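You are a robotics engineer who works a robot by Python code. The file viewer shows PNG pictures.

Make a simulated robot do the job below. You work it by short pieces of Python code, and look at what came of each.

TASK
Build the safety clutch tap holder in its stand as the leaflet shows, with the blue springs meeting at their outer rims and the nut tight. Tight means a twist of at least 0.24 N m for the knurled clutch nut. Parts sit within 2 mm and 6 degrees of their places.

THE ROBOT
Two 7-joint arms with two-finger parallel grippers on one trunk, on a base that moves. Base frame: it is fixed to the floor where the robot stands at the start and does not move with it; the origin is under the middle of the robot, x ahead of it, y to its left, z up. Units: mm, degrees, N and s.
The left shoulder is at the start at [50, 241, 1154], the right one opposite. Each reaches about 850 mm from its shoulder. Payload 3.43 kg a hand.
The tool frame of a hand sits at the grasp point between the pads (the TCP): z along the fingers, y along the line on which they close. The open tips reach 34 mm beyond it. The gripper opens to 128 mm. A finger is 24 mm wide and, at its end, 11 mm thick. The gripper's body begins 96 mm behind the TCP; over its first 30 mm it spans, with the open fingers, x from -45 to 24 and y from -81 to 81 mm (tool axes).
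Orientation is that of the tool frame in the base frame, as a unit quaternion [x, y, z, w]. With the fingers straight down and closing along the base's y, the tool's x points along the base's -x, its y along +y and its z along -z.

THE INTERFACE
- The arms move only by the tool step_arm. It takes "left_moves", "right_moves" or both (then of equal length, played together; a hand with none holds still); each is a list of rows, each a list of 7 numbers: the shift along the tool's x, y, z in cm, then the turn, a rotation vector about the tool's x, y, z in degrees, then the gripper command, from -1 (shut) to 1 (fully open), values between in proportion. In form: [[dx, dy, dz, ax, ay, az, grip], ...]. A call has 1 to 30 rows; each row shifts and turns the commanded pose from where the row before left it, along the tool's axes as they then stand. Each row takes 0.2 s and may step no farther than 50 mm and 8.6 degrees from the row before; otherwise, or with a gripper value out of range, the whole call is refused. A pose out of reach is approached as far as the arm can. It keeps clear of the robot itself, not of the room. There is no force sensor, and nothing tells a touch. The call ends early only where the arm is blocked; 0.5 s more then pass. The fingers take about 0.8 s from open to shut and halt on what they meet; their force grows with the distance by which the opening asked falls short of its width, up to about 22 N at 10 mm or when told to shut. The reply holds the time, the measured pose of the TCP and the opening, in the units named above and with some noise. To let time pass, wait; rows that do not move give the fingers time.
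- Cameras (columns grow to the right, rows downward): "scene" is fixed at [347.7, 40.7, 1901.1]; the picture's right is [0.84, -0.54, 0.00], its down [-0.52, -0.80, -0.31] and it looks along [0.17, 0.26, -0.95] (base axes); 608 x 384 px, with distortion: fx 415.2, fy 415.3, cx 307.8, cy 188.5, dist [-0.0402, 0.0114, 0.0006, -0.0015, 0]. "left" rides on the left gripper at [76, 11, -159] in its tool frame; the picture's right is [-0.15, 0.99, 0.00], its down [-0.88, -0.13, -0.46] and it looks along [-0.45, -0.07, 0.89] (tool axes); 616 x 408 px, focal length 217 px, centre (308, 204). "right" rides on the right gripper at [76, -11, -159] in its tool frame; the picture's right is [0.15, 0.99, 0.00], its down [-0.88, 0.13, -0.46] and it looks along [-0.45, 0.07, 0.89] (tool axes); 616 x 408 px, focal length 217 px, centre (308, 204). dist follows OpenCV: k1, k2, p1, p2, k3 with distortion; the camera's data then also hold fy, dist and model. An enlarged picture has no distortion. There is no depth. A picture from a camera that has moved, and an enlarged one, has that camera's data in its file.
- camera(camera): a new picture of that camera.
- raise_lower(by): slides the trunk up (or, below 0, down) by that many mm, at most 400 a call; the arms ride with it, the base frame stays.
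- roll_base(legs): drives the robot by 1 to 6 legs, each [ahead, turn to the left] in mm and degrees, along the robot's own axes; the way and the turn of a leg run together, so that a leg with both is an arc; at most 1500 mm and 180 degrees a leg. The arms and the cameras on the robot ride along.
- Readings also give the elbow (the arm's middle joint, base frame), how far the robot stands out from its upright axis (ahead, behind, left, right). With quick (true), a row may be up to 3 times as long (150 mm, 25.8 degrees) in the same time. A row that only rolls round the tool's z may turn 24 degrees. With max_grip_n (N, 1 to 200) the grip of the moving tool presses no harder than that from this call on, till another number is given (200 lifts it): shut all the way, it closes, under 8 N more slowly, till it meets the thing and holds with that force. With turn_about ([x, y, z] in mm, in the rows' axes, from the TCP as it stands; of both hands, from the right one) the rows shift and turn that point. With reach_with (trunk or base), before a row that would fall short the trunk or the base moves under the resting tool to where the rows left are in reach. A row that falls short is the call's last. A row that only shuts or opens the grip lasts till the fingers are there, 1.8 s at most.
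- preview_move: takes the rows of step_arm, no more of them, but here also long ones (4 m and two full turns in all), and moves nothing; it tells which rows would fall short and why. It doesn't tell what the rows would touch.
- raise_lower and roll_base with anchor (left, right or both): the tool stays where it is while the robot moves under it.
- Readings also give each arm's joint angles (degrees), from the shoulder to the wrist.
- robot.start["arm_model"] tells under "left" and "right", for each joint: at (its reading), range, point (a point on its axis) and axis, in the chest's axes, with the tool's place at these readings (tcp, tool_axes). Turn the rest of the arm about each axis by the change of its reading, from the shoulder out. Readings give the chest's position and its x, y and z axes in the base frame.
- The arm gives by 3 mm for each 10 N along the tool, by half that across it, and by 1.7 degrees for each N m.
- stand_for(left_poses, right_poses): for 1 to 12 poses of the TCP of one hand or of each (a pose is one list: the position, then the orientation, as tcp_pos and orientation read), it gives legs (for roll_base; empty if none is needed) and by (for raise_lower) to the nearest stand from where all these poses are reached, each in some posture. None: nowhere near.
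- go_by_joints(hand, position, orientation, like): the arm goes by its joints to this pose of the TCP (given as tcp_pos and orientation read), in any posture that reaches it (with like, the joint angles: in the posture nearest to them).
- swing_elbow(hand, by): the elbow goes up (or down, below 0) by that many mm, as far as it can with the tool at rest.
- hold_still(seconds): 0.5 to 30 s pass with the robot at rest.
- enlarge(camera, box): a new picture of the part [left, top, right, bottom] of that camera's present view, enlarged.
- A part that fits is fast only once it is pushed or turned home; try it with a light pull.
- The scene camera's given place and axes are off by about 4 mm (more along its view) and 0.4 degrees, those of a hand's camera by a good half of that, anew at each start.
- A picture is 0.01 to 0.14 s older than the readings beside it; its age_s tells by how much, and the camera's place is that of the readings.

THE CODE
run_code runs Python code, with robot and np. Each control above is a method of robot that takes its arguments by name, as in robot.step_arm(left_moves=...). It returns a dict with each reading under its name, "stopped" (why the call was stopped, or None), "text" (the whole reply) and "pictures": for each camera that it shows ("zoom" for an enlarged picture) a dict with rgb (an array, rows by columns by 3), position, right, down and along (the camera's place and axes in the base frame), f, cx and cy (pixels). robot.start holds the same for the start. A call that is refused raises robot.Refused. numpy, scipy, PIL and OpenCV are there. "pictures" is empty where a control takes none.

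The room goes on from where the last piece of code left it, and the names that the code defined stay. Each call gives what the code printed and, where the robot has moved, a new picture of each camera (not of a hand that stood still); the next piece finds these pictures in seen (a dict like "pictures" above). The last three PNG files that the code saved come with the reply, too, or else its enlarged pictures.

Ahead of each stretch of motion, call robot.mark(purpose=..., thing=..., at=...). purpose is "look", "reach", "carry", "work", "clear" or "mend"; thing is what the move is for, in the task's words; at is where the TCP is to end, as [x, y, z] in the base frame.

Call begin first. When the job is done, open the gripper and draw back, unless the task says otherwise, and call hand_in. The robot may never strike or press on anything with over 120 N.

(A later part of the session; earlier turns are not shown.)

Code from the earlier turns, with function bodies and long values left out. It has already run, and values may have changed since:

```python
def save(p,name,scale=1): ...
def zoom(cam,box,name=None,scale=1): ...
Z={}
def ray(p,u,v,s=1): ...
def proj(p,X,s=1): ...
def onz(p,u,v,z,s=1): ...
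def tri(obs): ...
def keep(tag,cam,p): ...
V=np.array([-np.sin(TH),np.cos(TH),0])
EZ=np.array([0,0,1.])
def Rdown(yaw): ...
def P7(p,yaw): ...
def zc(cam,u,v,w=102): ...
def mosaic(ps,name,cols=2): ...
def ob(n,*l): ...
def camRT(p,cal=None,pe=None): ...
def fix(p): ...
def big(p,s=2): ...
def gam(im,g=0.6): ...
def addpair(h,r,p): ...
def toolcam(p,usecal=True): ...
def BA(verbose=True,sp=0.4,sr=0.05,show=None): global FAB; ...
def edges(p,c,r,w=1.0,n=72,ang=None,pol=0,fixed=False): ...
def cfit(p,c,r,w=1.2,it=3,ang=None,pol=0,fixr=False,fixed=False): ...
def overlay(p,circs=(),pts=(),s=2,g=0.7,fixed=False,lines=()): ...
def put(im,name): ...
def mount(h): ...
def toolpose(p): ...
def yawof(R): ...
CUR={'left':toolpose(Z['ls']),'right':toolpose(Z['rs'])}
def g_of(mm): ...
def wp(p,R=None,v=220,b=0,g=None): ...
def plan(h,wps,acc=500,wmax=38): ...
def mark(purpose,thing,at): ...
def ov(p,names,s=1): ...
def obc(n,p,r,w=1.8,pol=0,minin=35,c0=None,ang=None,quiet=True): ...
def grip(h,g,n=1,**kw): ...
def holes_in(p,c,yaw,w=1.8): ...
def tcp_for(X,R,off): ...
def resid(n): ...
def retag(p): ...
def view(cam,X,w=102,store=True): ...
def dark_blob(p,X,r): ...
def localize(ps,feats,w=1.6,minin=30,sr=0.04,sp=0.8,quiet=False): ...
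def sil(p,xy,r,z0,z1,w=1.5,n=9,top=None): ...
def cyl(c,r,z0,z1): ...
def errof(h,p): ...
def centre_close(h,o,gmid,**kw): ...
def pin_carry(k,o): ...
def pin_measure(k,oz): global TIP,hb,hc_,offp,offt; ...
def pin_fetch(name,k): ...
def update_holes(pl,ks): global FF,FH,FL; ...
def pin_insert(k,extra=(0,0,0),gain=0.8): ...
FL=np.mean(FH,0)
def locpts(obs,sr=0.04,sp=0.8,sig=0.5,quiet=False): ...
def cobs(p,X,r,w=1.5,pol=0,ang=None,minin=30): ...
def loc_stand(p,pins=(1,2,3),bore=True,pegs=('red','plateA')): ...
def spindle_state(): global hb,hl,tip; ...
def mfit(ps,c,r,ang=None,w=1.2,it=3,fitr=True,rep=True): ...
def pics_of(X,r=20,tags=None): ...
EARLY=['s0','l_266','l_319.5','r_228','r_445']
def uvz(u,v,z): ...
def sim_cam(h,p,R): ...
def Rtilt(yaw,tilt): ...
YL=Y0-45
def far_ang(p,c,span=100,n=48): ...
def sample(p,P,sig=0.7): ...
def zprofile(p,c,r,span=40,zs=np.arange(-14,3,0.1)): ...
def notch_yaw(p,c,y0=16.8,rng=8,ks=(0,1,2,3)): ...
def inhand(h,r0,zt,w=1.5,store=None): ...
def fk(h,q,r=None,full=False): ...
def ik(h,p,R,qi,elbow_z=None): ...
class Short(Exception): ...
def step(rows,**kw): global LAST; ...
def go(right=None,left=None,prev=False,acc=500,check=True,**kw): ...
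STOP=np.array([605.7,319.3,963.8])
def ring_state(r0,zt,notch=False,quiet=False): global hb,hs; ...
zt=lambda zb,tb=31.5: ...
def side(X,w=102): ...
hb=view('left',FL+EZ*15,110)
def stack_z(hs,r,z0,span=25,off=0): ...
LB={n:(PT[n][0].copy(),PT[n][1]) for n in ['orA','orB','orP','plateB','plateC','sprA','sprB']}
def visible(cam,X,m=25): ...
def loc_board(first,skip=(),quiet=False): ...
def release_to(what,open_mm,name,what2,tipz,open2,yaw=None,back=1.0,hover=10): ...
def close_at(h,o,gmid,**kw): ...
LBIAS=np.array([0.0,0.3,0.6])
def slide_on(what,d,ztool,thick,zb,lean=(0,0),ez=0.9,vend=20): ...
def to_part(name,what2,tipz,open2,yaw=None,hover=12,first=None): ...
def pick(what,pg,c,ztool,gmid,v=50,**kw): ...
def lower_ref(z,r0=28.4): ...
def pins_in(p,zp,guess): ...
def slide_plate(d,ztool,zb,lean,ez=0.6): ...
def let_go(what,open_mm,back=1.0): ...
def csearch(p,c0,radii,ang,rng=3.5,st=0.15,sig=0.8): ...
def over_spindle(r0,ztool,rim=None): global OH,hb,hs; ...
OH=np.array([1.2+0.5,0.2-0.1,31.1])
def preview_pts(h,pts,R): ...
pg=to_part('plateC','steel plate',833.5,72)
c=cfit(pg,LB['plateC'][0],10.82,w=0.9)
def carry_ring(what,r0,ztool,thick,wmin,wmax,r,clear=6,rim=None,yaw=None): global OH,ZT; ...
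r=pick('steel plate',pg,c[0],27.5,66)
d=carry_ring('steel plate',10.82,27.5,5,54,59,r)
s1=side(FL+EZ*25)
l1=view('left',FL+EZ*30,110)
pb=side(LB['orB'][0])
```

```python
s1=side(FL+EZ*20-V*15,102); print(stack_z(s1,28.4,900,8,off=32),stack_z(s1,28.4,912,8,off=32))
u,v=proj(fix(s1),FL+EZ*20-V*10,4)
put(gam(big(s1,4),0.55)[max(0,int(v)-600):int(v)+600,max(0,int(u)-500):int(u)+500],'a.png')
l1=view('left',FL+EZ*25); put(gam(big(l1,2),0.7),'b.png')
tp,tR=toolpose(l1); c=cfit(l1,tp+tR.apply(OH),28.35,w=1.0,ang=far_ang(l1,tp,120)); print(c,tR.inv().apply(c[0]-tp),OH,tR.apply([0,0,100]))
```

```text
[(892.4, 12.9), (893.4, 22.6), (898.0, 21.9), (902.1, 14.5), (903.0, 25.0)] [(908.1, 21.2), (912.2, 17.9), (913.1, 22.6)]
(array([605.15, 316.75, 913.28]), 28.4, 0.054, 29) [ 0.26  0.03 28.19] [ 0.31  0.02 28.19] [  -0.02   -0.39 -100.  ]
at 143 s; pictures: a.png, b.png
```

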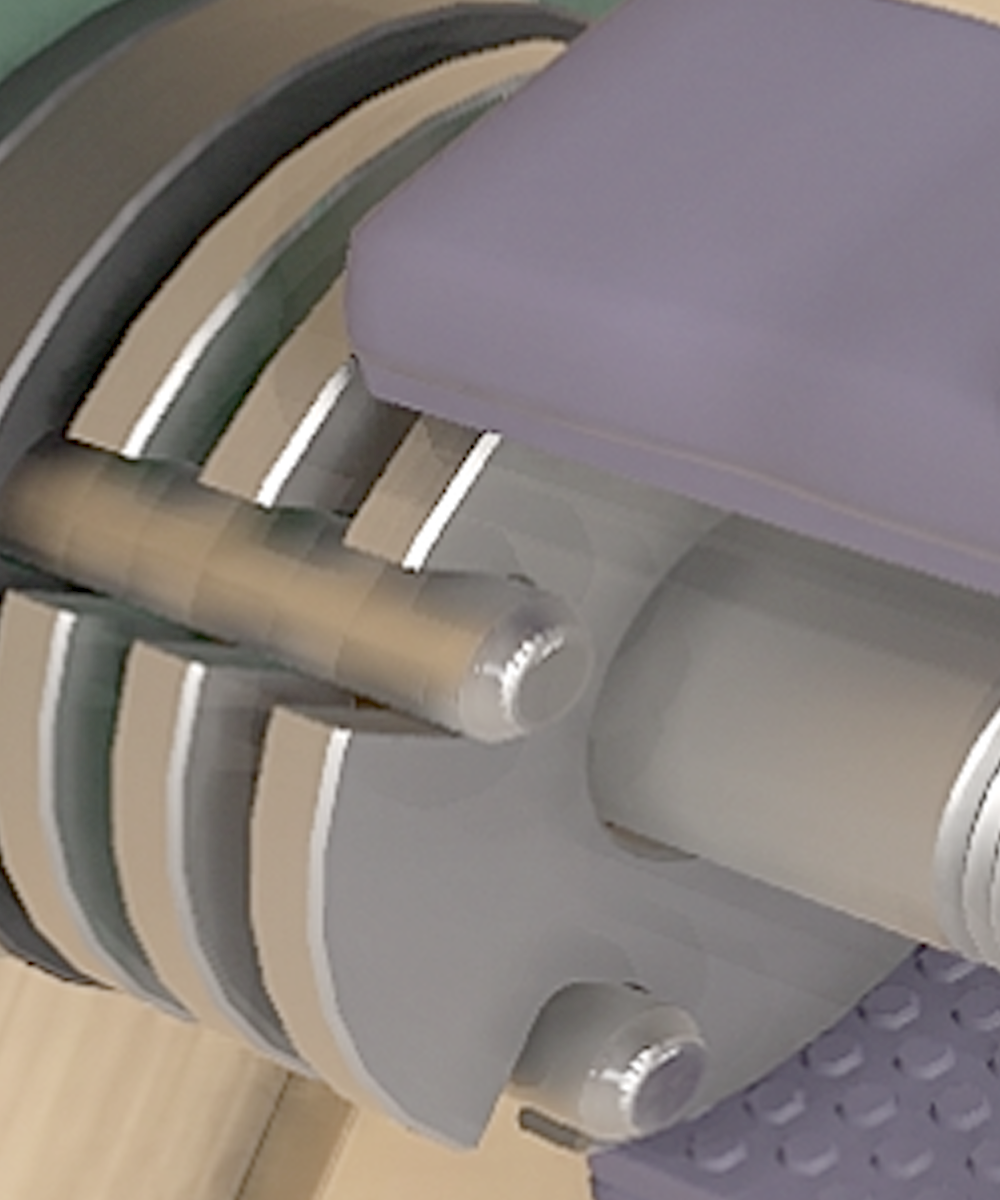

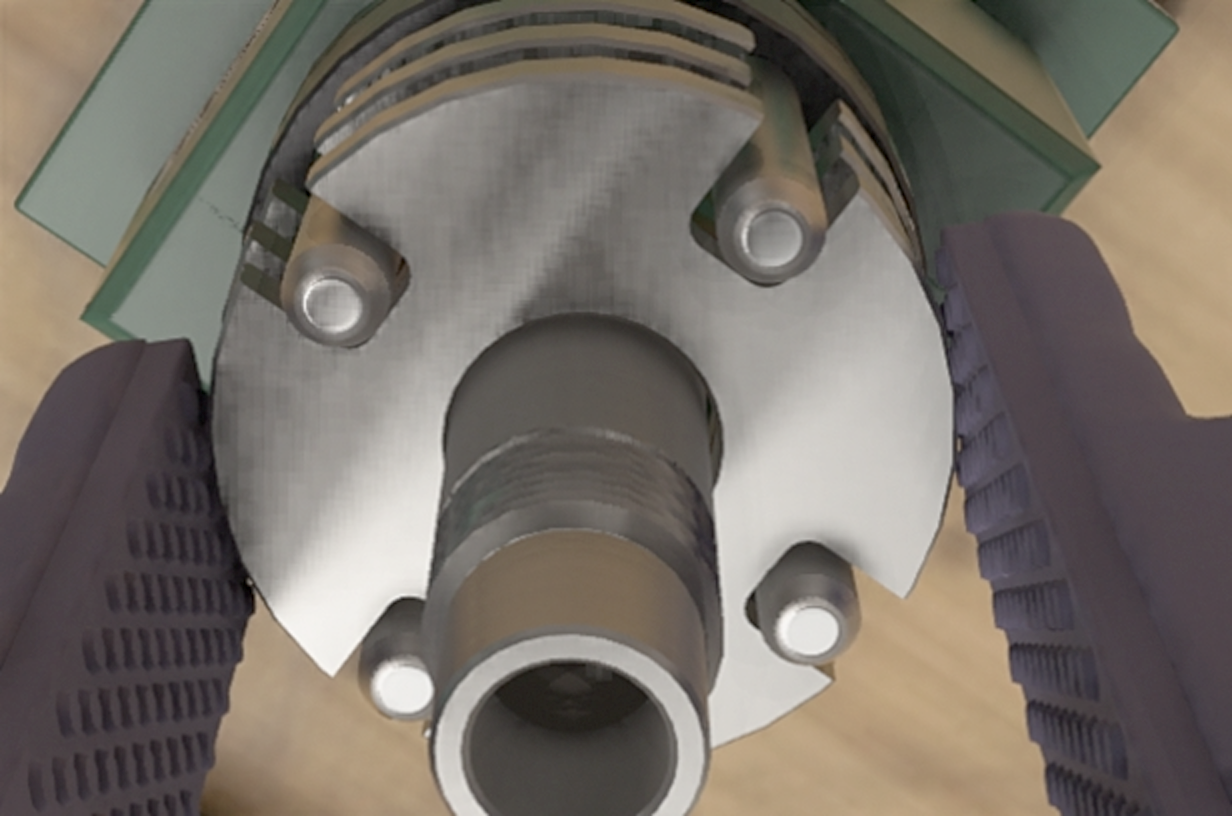

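```python
let_go('steel plate',68,2.5)
pg=to_part('orB','orange disc',828.5,50,hover=11)
c=cfit(pg,LB['orB'][0],17.25,w=0.8); ch=cfit(pg,c[0],10.82,w=0.6); print(c,ch)
```

```text
left read [605.7, 319.0, 943.0] open 67.7 q [93.0, 23.3, -88.2, 103.9, 93.4, -92.0, 34.2] t 143.8 chest z 1149.3
left read [571.1, 704.5, 875.0] open 50.7 q [82.4, 62.9, -87.0, 82.0, 87.3, -85.8, -27.3] t 147.2 chest z 1156.2
 aim [572.48 704.17 873.5 ] rows 15
loc l_507.6_750.0_1034.2 2 [ 0.01 -0.   -0.    1.39  1.8  -0.92] res px [0.1 0.1]
tcp [572.47 704.24 875.13] err [-0.01  0.07  1.63] tilt [-0.15 -0.3 ]
(array([572.47, 704.03, 832.37]), 17.47, 0.07, 52) (array([572.84, 703.91, 832.37]), 10.82, 0.013, 72)
at 147 s; pictures: scene, left, a.png
```

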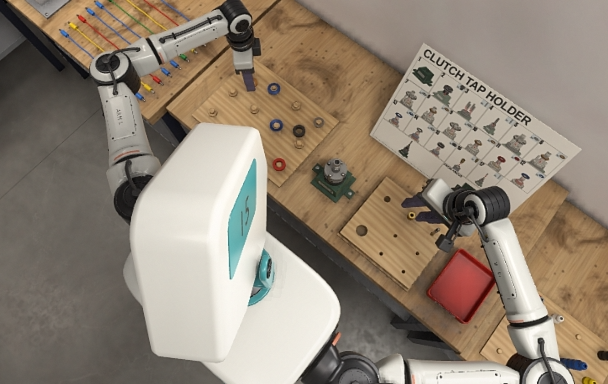

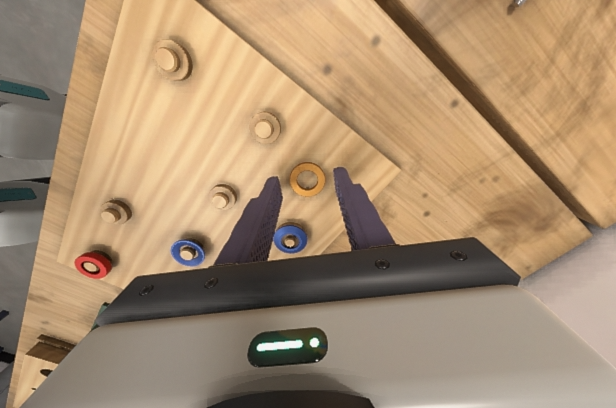

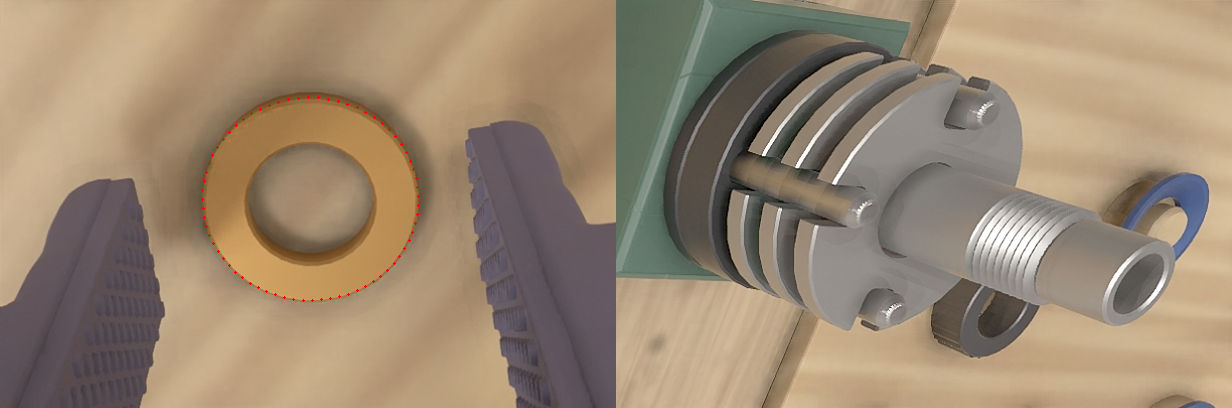

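```python
r=pick('orange disc',pg,ch[0],30.1,44,v=35); del LB['orB']
d=carry_ring('orange disc',10.82,30.1,5,32,37,r)
```

```text
left read [572.0, 701.8, 861.8] open 44.1 q [80.9, 62.5, -87.2, 81.5, 86.8, -84.2, -27.3] t 148.2 chest z 1156.2
 aim [572.89 703.93 860.84] rows 3
left read [572.0, 703.3, 861.9] open 34.3 q [80.9, 62.5, -87.1, 81.5, 86.8, -84.3, -27.3] t 149.0 chest z 1156.2
in hand [ 0.01  0.05 30.62] 10.79 10.82 0.019 63
left read [604.6, 319.5, 1005.0] open 34.3 q [97.5, 22.4, -82.7, 102.0, 99.1, -98.2, 34.4] t 152.4 chest z 1153.3
 aim [ 605.69  318.95 1004.82] rows 15
ring in tool [ 0.01  0.05 30.62] | ring-spindle [-0.55 -1.23 10.4 ] quality 2.05 | tilt [-0.   -0.27]
at 152 s; pictures: scene, left, a.png
```

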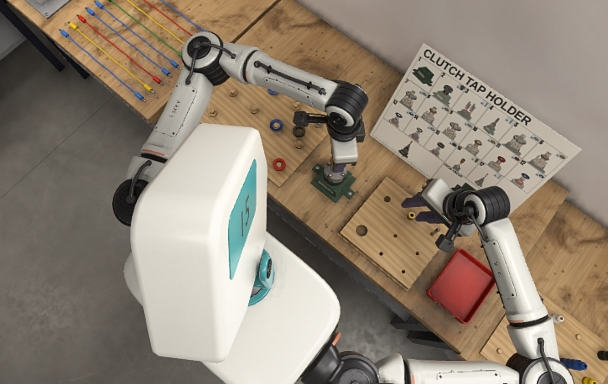

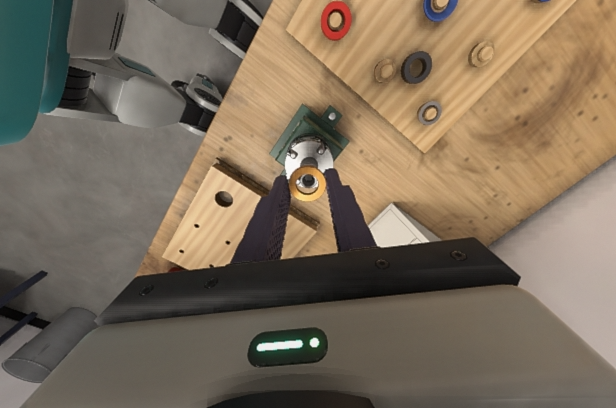

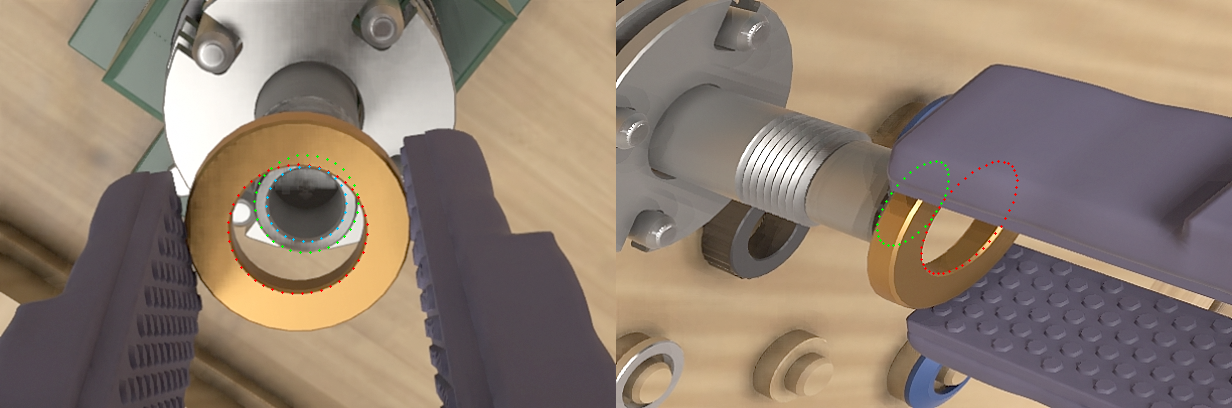

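```python
slide_on('orange disc',d,ZT,5,916.6,lean=(0.0,0.1),ez=0.6)
let_go('orange disc',46,0)
s2=side(FL+EZ*25); l2=view('left',FL+EZ*30)
mosaic([gam(l2['rgb']),overlay(s2,[(FL+EZ*28.5,28.3),(FL+EZ*33.5,17.3)],s=1)],'a.png')
# the loose parts, from the early views
RED0=np.array([502.6,435.4,843.5]); ps=pics_of(RED0,15,EARLY); print([p['tag'] for p in ps])
red=mfit(ps,RED0,17.8,w=1.0,it=4,ang=lambda p:far_ang(p,RED0,110)); print('red',red); redh=mfit(ps,red[0],10.6,w=0.8); print(redh)
N0=tri([(fix(Z['L2']),679,625,2),(fix(Z['ld']),912-616,701-408,1)])[0]; ps=pics_of(N0,15,EARLY); nut=mfit(ps,N0,10.3,w=1.2); print('nut',N0,nut,len(ps))
W0=onz(fix(Z['L2']),915,529,838.5,2); sw=side(W0); wash=mfit([Z['L2'],sw],W0,15,w=1.5); print('washer',wash)
sn=side(nut[0])
mosaic([overlay(Z['la'],[(red[0],red[1]),(red[0]-EZ*8,red[1])],s=1),overlay(Z['ld'],[(nut[0],nut[1]),(nut[0],18),(nut[0]-EZ*10,18)],s=1),overlay(sw,[(wash[0],wash[1]),(wash[0]-EZ*2,wash[1])],s=1),overlay(Z['L2'],[(wash[0],wash[1]),(nut[0],18)],s=1)],'b.png')
```

```text
left read [606.0, 320.7, 954.1] open 34.3 q [92.7, 23.3, -86.9, 103.8, 93.5, -93.3, 34.3] t 154.8 chest z 1155.9
 aim [606.15 320.1  951.62] rows 11
left read [606.0, 320.8, 954.0] open 45.6 q [92.7, 23.3, -86.9, 103.7, 93.5, -93.3, 34.3] t 155.6 chest z 1155.9
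['s0', 'l_266.8_536.9_1213.1', 'r_228.4_8.3_1280.8', 'r_445.6_222.0_1281.3', 'l_319.5_736.7_1214.6']
red (array([503.82, 435.9 , 842.39]), 17.72, [0.35, 0.18, 0.06, 0.08, 0.04])
(array([503.85, 435.72, 842.72]), 10.66, [0.3, 0.23, 0.19, 0.1, 0.13])
nut [604.96 493.66 838.39] (array([605.14, 493.18, 838.27]), 10.53, [0.14, 0.22, 0.22, 0.24]) 4
washer (array([664.94, 483.64, 839.81]), 15.43, [0.07, 0.32])
at 156 s; pictures: scene, left, a.png, b.png
```

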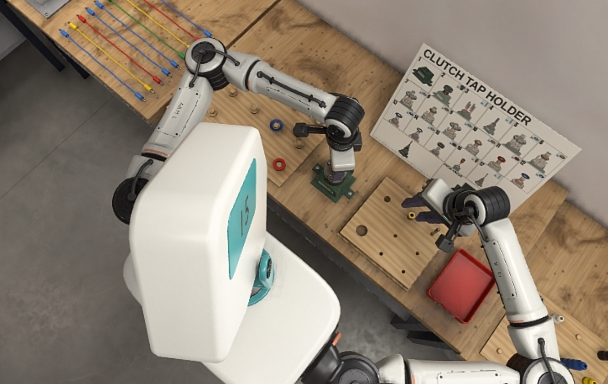

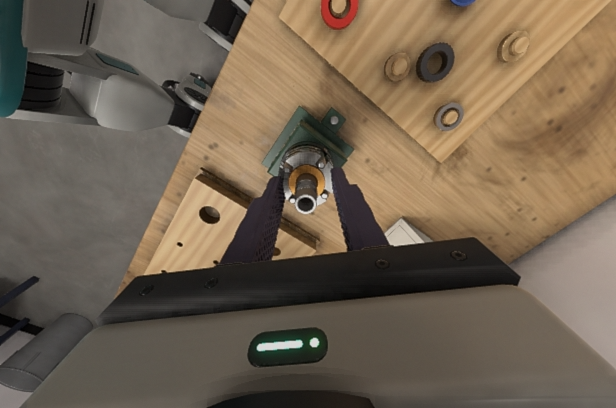

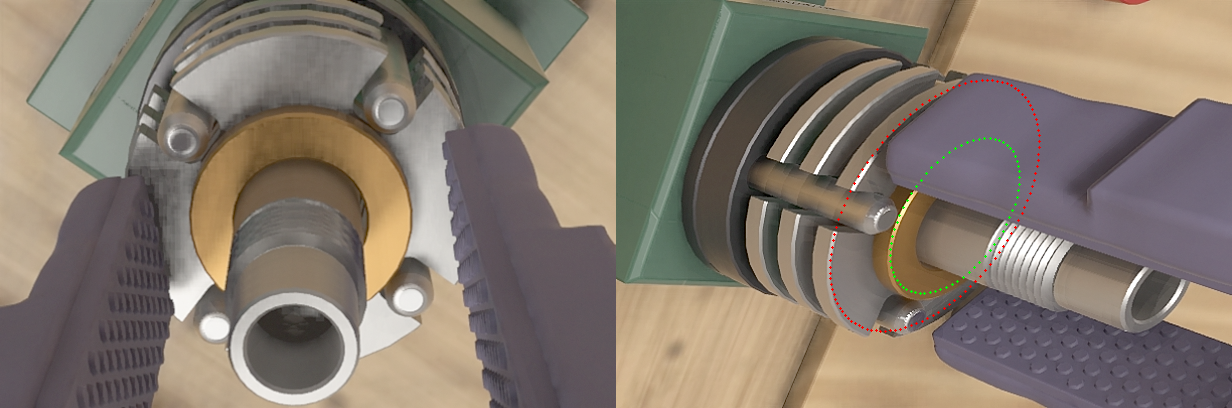

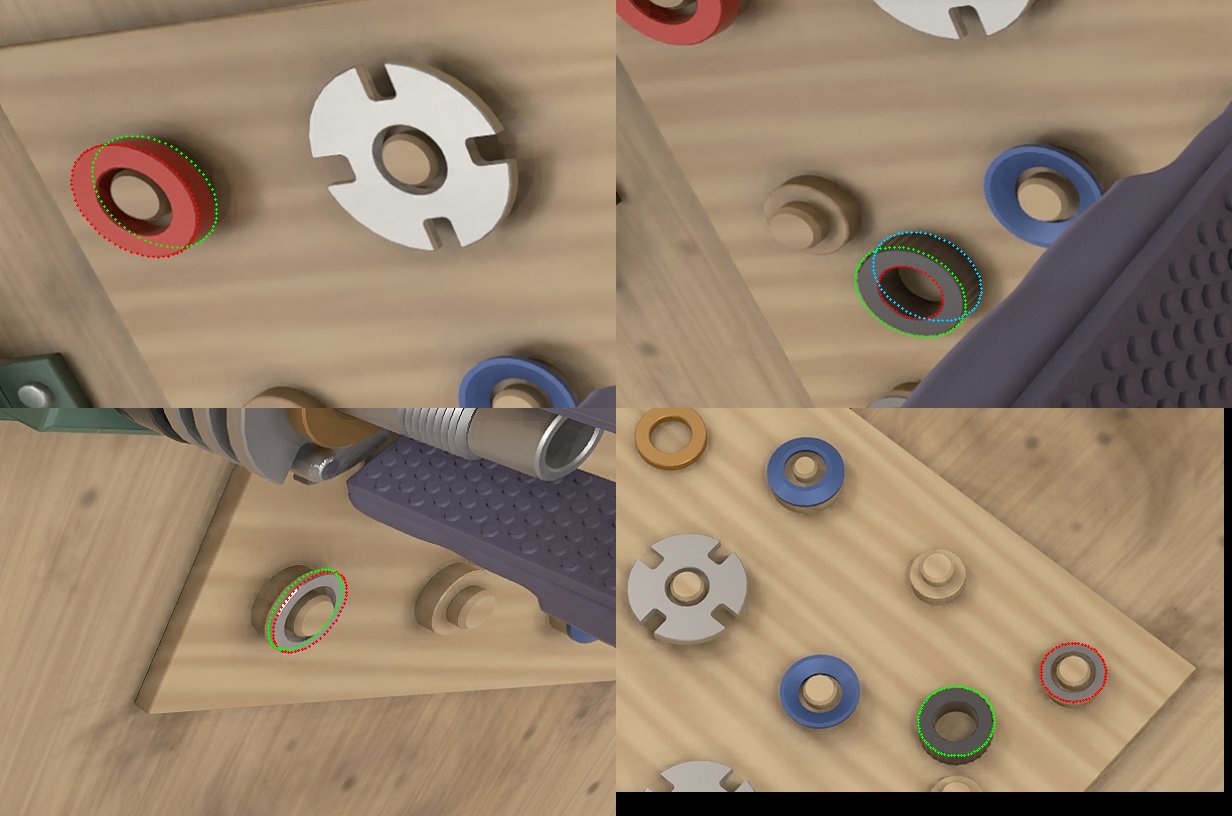

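```python
LB['red']=(np.array([503.8,435.85,842.5]),17.7); LB['nut']=(np.array([605.14,493.18,838.3]),10.5)
pg=to_part('red','red ring',837,50,hover=11)
c=cfit(pg,LB['red'][0],17.7,w=0.8,ang=far_ang(pg,LB['red'][0],110)); ch=cfit(pg,c[0],10.7,w=0.7); print(c,ch,zprofile(pg,c[0],c[1]))
```

```text
left read [504.0, 436.2, 883.5] open 49.6 q [82.4, 53.4, -90.1, 127.5, 82.7, -87.9, 27.9] t 158.2 chest z 1159.6
 aim [503.8  435.85 882.  ] rows 11
loc l_439.9_483.3_1040.9 4 [0.   0.   0.05 1.13 1.73 0.9 ] res px [0.3 1.  0.8 1.7]
tcp [504.07 437.48 883.47] err [0.27 1.63 1.47] tilt [-0.35 -0.18]
(array([503.72, 435.73, 842.5 ]), 17.76, 0.021, 44) (array([503.86, 435.64, 842.5 ]), 10.88, 0.017, 69) [(-7.4, 1.5), (-0.3, 1.2), (2.0, 2.4)]
at 158 s; pictures: scene, left, a.png
```

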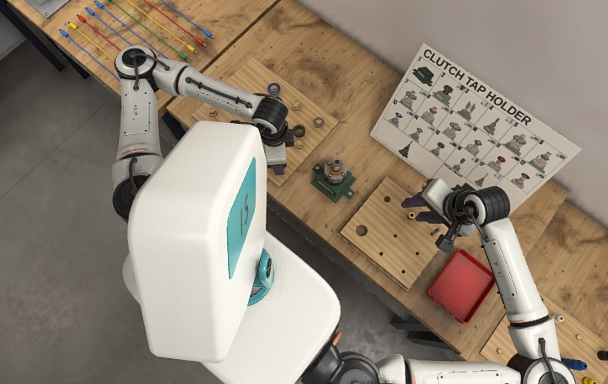

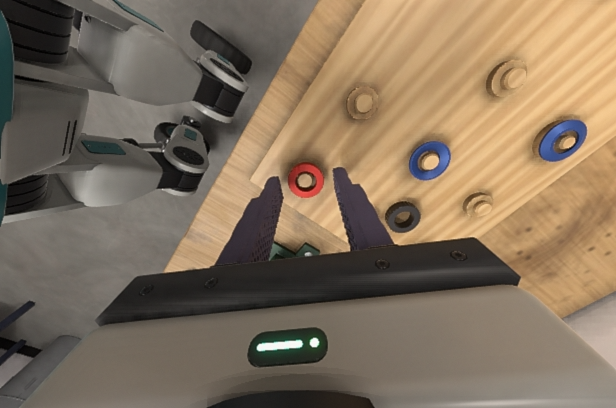

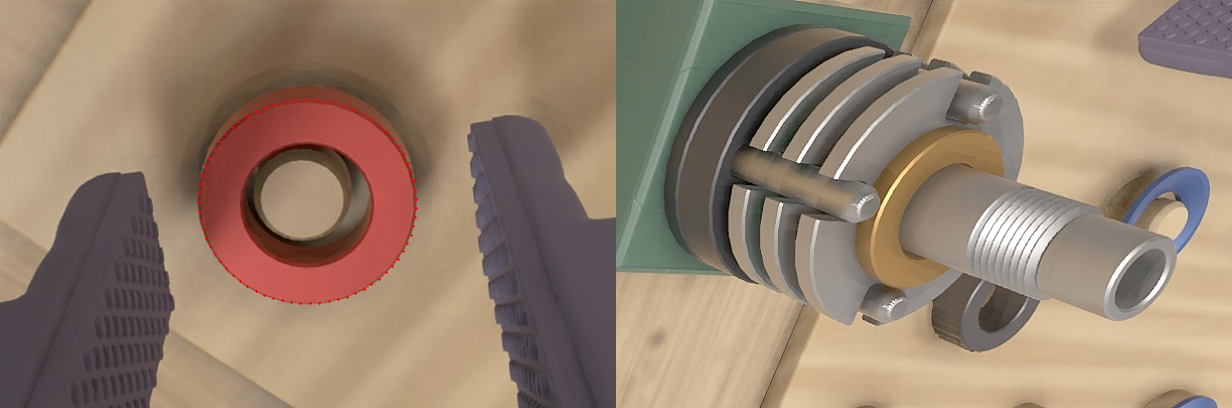

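```python
Z['sA']=view('left',LB['sprA'][0]); Z['sB']=view('left',LB['sprB'][0]); Z['nt']=view('left',LB['nut'][0]); Z['sAs']=side(LB['sprA'][0]); Z['sBs']=side(LB['sprB'][0])
mosaic([gam(Z[k]['rgb']) for k in ['sA','sB','nt','sBs']],'b.png')
r=pick('red ring',pg,ch[0],28.2,44); del LB['red']
d=carry_ring('red ring',10.88,28.2,7.3,33,37,r)
```

```text
left read [504.1, 434.1, 871.1] open 44.7 q [80.9, 52.8, -91.0, 127.2, 80.7, -86.8, 28.3] t 159.1 chest z 1159.6
 aim [503.69 434.07 869.23] rows 2
left read [504.2, 434.1, 871.2] open 33.8 q [80.9, 52.8, -91.0, 127.2, 80.7, -86.8, 28.3] t 160.1 chest z 1159.6
in hand [ 0.5   0.01 28.2 ] 10.88 10.88 0.027 64
left read [607.7, 319.4, 1005.5] open 33.8 q [95.8, 22.2, -82.0, 101.8, 97.4, -98.8, 34.1] t 162.5 chest z 1160.3
 aim [ 606.13  318.75 1004.7 ] rows 10
ring in tool [ 0.5   0.01 28.2 ] | ring-spindle [ 1.21 -0.39 13.1 ] quality 2.01 | tilt [-0.13  0.03]
at 163 s; pictures: scene, left, b.png, a.png
```

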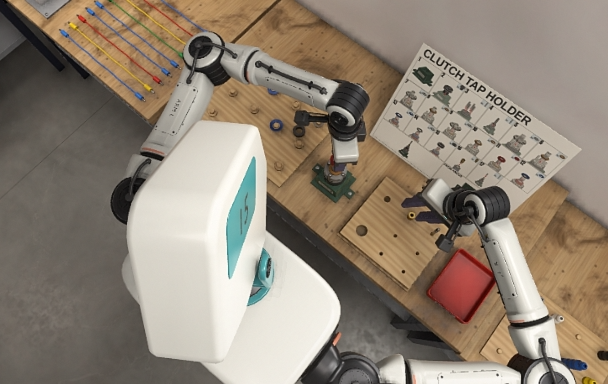

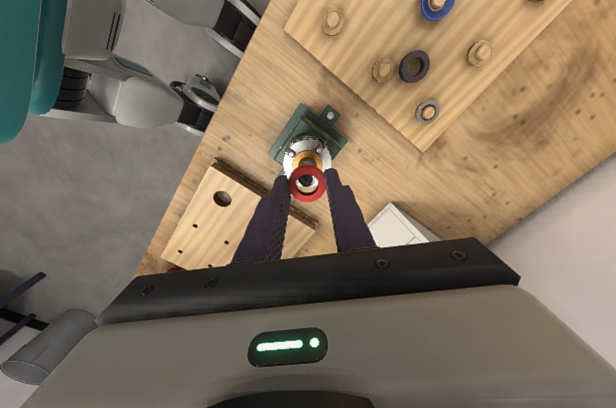

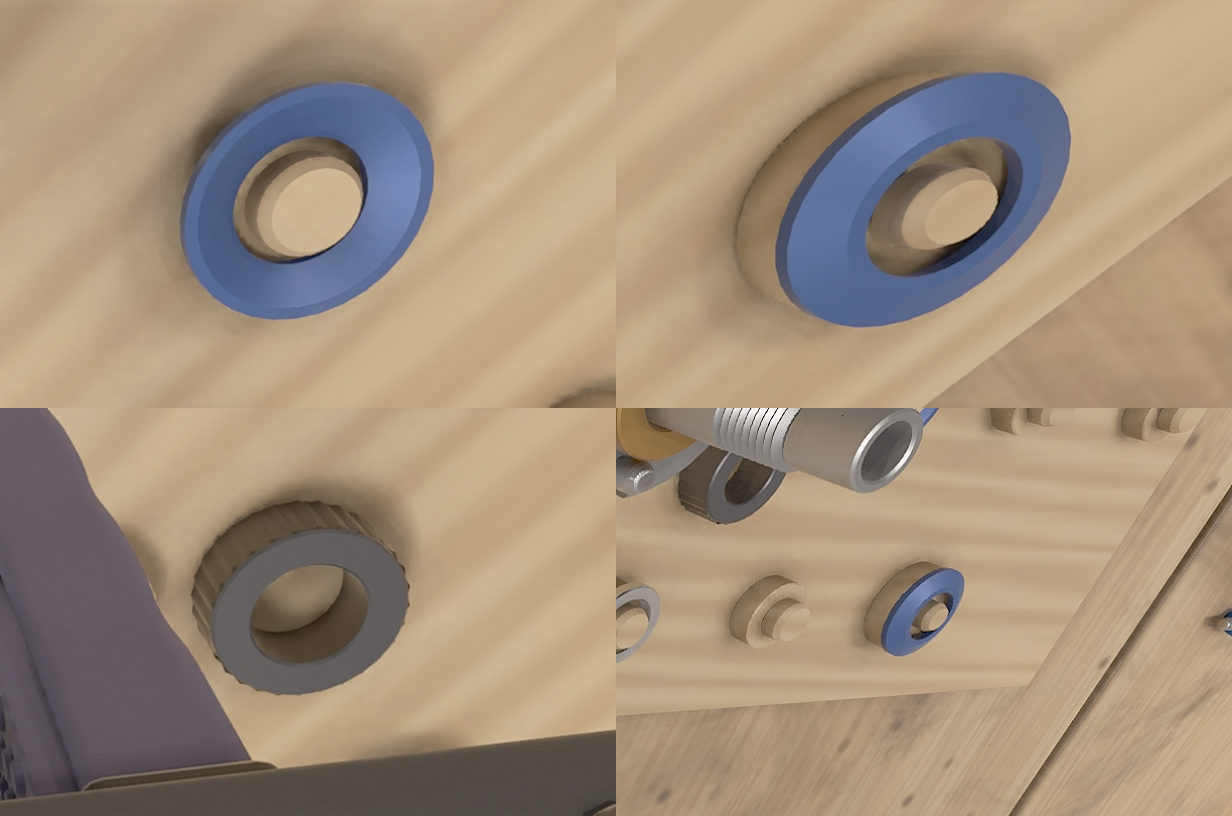

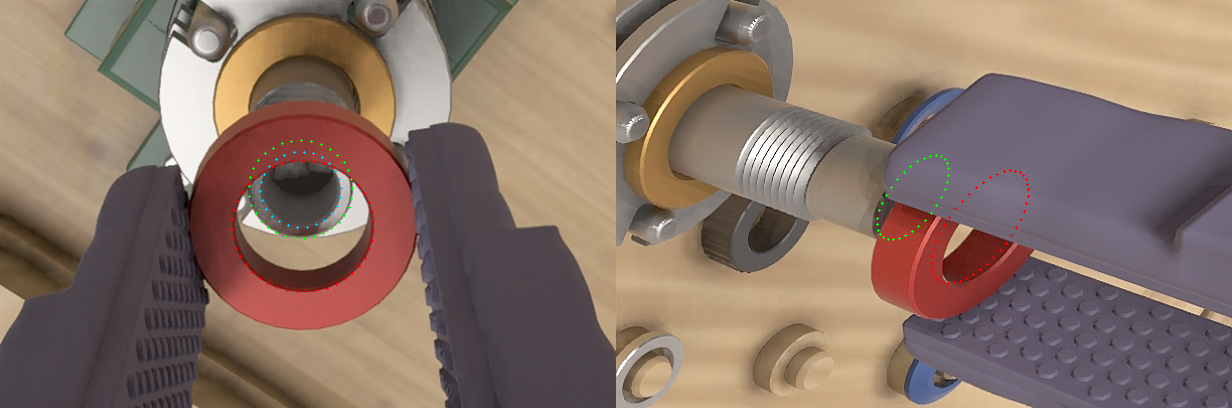

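```python
slide_on('red ring',d,ZT,7.3,918.0,lean=(0.0,0.1),ez=1.2,vend=12)
s2=side(FL+EZ*35); l2=view('left',FL+EZ*40)
mosaic([gam(l2['rgb']),overlay(s2,[(FL+EZ*33.5,17.3),(FL+EZ*40.7,17.7)],s=1)],'a.png')
for n,k in [('sprA','sA'),('sprB','sB')]:
    ps=pics_of(LB[n][0],15,EARLY)+[Z[k]]; X=LB[n][0]
    rim=mfit(ps,X,19,w=0.8,ang=lambda p:far_ang(p,X,100)); print(n,'rim',rim)
    h0=rim[0]+EZ*(-2.7 if n=='sprA' else 2.7); print(' hole',mfit(ps,h0,10.4,w=1.0)); print(' near edge',zprofile(Z[k],rim[0],rim[1],30,np.arange(-12,3,0.1)))
    LB[n]=(rim[0],19.0)
X=LB['sprB'][0]; print('pedestal',[ (r0,cfit(Z['sB'],np.r_[X[:2],827.6],r0,w=1.2,ang=far_ang(Z['sB'],X,75)+180)) for r0 in (18.3,)])
mosaic([overlay(Z['sA'],[LB['sprA'],(LB['sprA'][0]-EZ*1.5,19),(LB['sprA'][0]-EZ*2.7,10.4)],s=2)[100:700,300:950],overlay(Z['sB'],[LB['sprB'],(LB['sprB'][0]-EZ*1.5,19),(np.r_[X[:2],827.6],18.3)],s=2)[100:700,200:950]],'b.png')
```

```text
left read [606.0, 317.9, 954.9] open 33.8 q [92.3, 23.0, -86.5, 103.8, 93.1, -93.8, 34.6] t 165.2 chest z 1157.6
 aim [605.1  319.18 952.3 ] rows 12
sprA rim (array([559.66, 541.68, 839.67]), 18.98, [0.25, 0.09, 0.07, 0.07, 0.13, 0.02])
 hole (array([559.54, 541.55, 837.17]), 10.28, [0.28, 0.18, 0.17, 0.06, 0.29, 0.08])
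 near edge [(-1.9, 3.8), (-0.0, 5.9)]
sprB rim (array([616.38, 647.43, 837.68]), 18.87, [0.31, 0.09, 0.04, 0.08])
 hole (array([616.38, 647.4 , 840.16]), 10.32, [0.29, 0.06, 0.04, 0.06])
 near edge [(-9.2, 8.1), (-2.0, 14.5), (-0.1, 16.9)]
pedestal [(18.3, (array([616.56, 647.04, 827.6 ]), 17.92, 0.09, 27))]
at 165 s; pictures: scene, left, a.png, b.png
```

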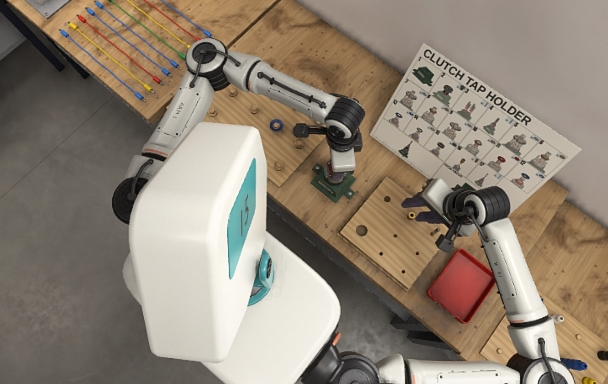

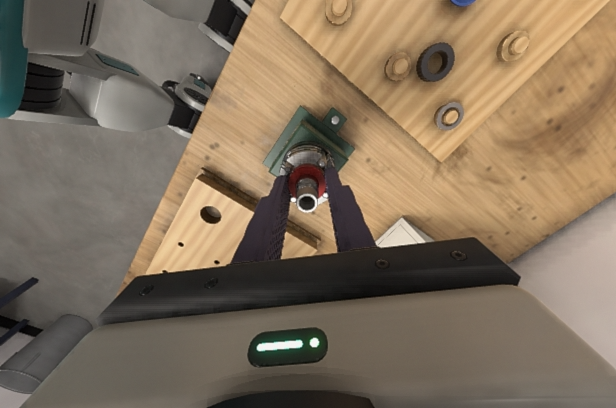

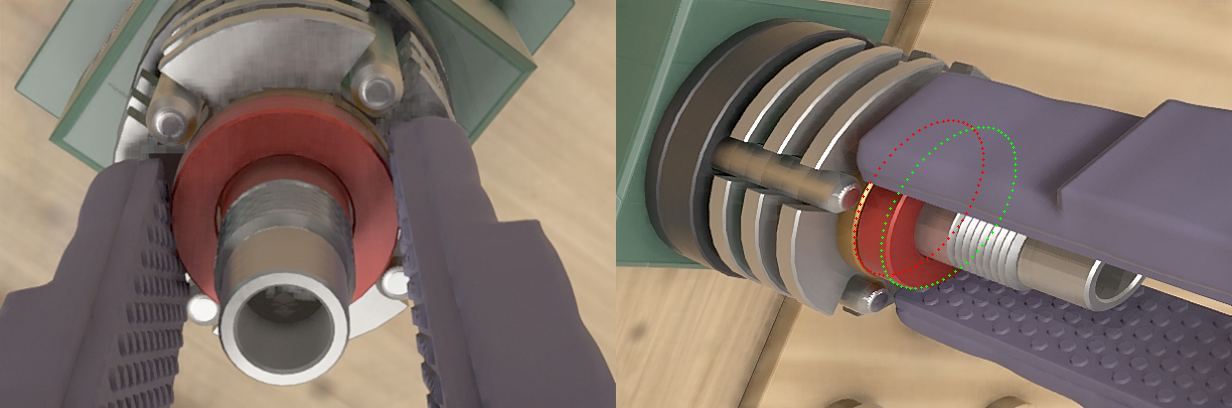

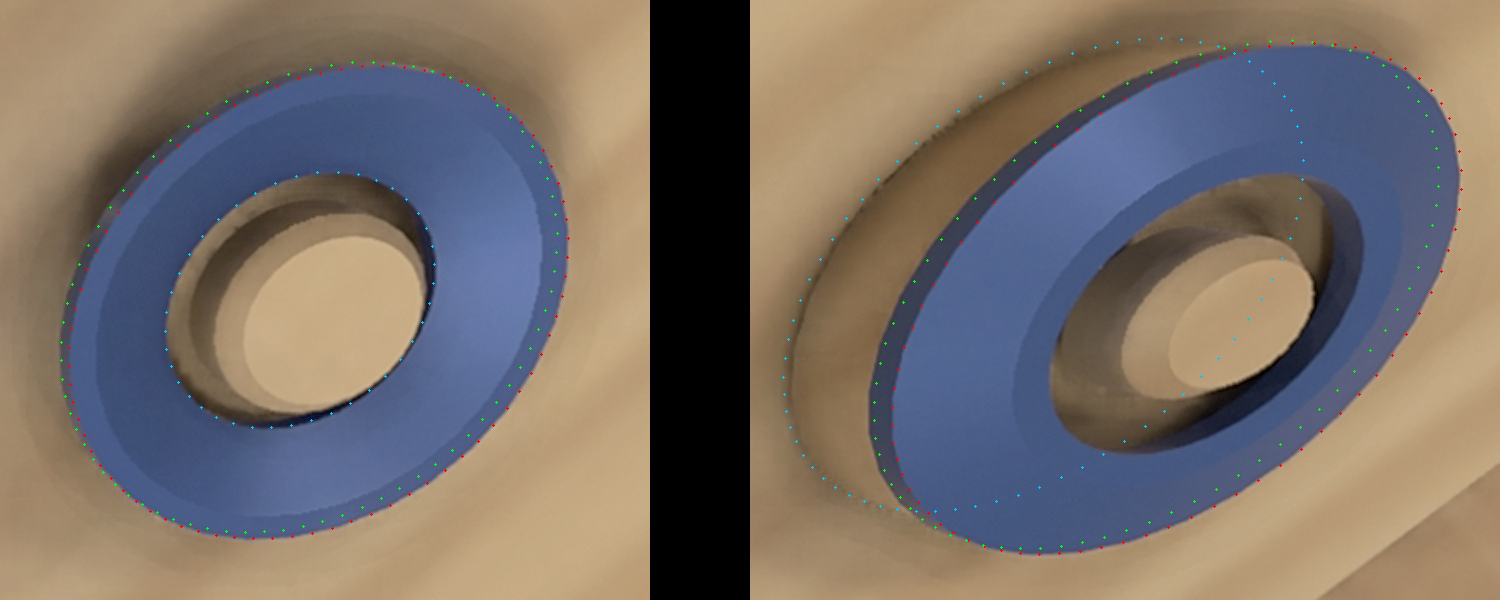

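```python
let_go('red ring',46,1.5)
pg=to_part('sprA','blue spring',835.7,52,hover=11)
c=cfit(pg,LB['sprA'][0],19,w=0.8,ang=far_ang(pg,LB['sprA'][0],110)); print(c,cfit(pg,c[0],17.0,w=0.7),cfit(pg,c[0]-EZ*2.5,10.3,w=0.7))
s2=side(FL+EZ*35); print(stack_z(s2,17.7,924,20),stack_z(s2,28.4,912,8,off=32))
```

```text
left read [605.5, 318.3, 955.3] open 45.8 q [92.4, 23.0, -86.4, 104.0, 93.2, -93.9, 34.7] t 166.0 chest z 1157.6
left read [560.0, 541.1, 882.3] open 51.7 q [82.8, 58.3, -88.5, 108.7, 84.7, -86.9, 4.1] t 168.9 chest z 1157.4
 aim [559.66 541.68 880.7 ] rows 12
loc l_497.3_586.7_1040.3 2 [-0.    0.01  0.03 -0.51  1.94  0.03] res px [0.4 0.4]
tcp [560.73 542.13 882.06] err [1.07 0.44 1.36] tilt [0.21 0.46]
(array([559.64, 541.67, 839.67]), 18.93, 0.029, 48) (array([559.65, 541.66, 839.67]), 16.94, 0.032, 69) (array([559.62, 541.66, 837.17]), 10.35, 0.02, 62)
[(918.6, 41.6), (919.5, 44.6), (926.6, 27.4), (927.5, 22.0)] [(904.0, 26.9), (909.1, 27.1), (913.2, 16.3), (914.1, 18.4)]
at 169 s; pictures: scene, left, a.png
```

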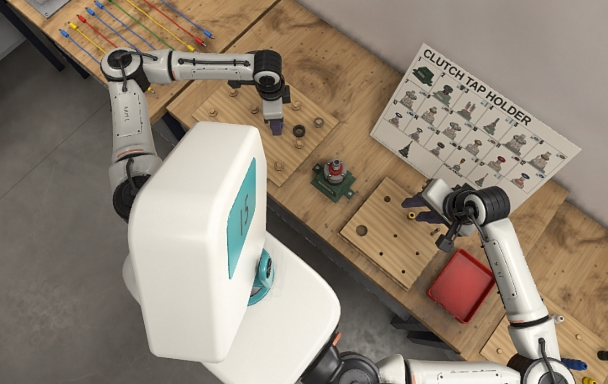

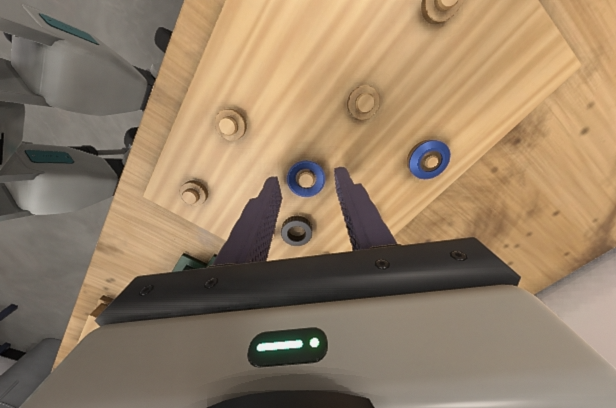

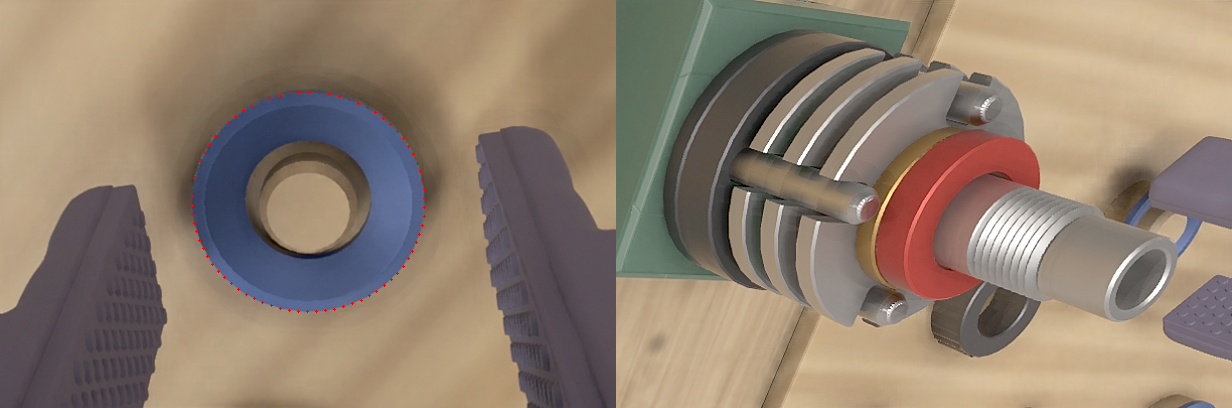

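```python
r=pick('blue spring',pg,c[0],29.4,46,max_grip_n=12); del LB['sprA']
d=carry_ring('blue spring',10.35,31.9,2.0,35,39.5,r,clear=7)
```

```text
left read [558.9, 541.3, 867.4] open 45.8 q [81.3, 58.3, -89.1, 108.7, 83.3, -85.3, 4.3] t 169.9 chest z 1157.4
 aim [558.51 541.09 867.71] rows 2
left read [559.0, 541.3, 867.3] open 37.0 q [81.3, 58.2, -89.0, 108.5, 83.5, -85.4, 4.1] t 170.9 chest z 1157.4
in hand [-0.08  0.01 31.72] 10.36 10.35 0.022 64
left read [606.6, 318.2, 1007.2] open 37.0 q [97.2, 22.4, -82.9, 102.1, 98.6, -98.1, 34.3] t 173.8 chest z 1157.4
 aim [ 605.62  319.03 1003.92] rows 12
ring in tool [-0.08  0.01 31.72] | ring-spindle [ 0.69 -0.99 10.65] quality 2.09 | tilt [0.12 0.02]
at 174 s; pictures: scene, left, a.png
```

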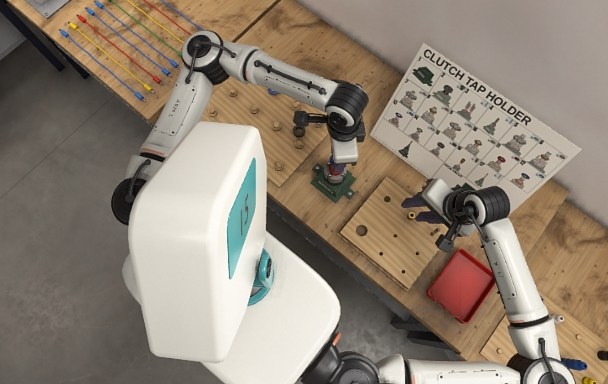

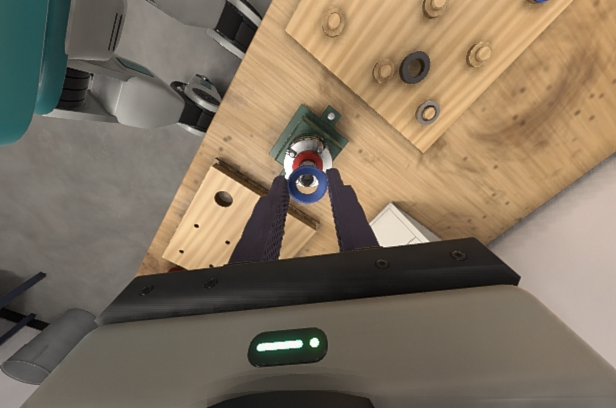

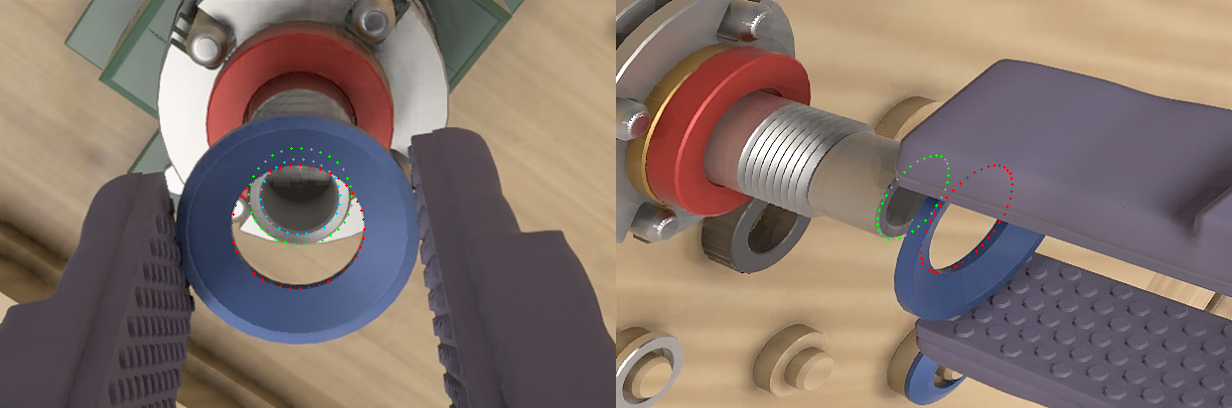

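```python
slide_on('blue spring',d*1.05,ZT,2.0,927.2,lean=(0.0,0.0),ez=1.9,vend=12)
s2=side(FL+EZ*42); l2=view('left',FL+EZ*48)
mosaic([gam(l2['rgb']),overlay(s2,[(FL+EZ*42,17.7),(FL+EZ*46.5,19)],s=1)],'a.png'); print(stack_z(s2,19,929,12,off=35))
```

```text
left read [605.5, 319.6, 961.3] open 37.0 q [92.6, 23.0, -85.9, 103.8, 93.6, -94.4, 34.6] t 176.3 chest z 1157.4
 aim [605.01 319.92 959.02] rows 12
[(920.6, 15.7), (929.4, 14.1)]
at 176 s; pictures: scene, left, a.png
```

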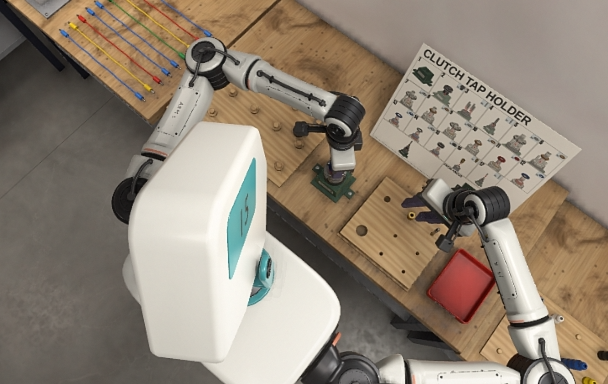

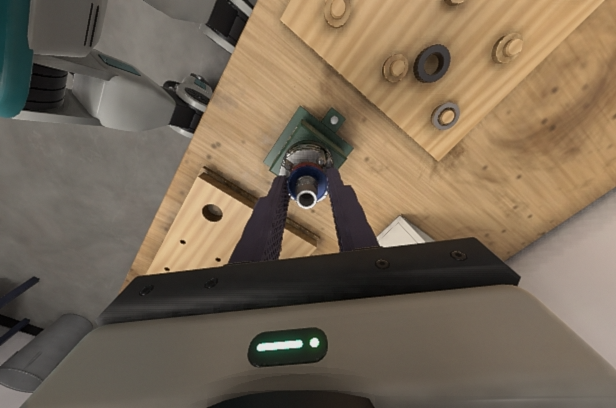

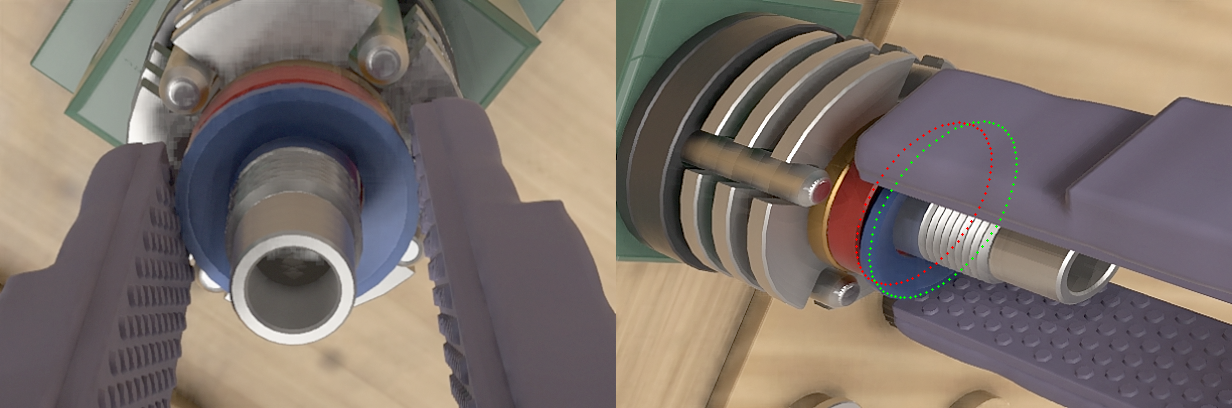

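```python
let_go('blue spring',48,0)
CUR['left']=(CUR['left'][0]+np.array([0.3,0,1.3]),CUR['left'][1]); LBIAS=np.array([0.0,-0.3,0.4])
LB['wash']=(np.array([664.9,483.7,839.0]),15.4)
pg=to_part('sprB','blue spring',834.2,52,hover=12)
c=cfit(pg,LB['sprB'][0],18.93,w=0.8,ang=far_ang(pg,LB['sprB'][0],110)); ch=cfit(pg,c[0]+EZ*2.5,10.35,w=0.7); print(c,ch)
```

```text
left read [604.7, 319.2, 959.6] open 47.9 q [92.5, 23.1, -85.9, 103.9, 93.4, -94.4, 34.6] t 177.1 chest z 1157.4
left read [616.6, 647.6, 879.0] open 52.1 q [83.5, 54.0, -87.9, 81.3, 86.8, -86.5, -18.8] t 180.3 chest z 1157.0
 aim [616.38 647.43 880.2 ] rows 14
loc l_552.3_693.3_1037.9 1 [ 0.   -0.    0.    1.25  1.68  0.  ] res px [0.]
tcp [617.02 647.9  879.6 ] err [ 0.65  0.47 -0.6 ] tilt [-0.22 -0.08]
(array([616.46, 647.34, 837.68]), 18.89, 0.018, 48) (array([616.44, 647.34, 840.18]), 10.33, 0.011, 72)
at 180 s; pictures: scene, left, a.png
```

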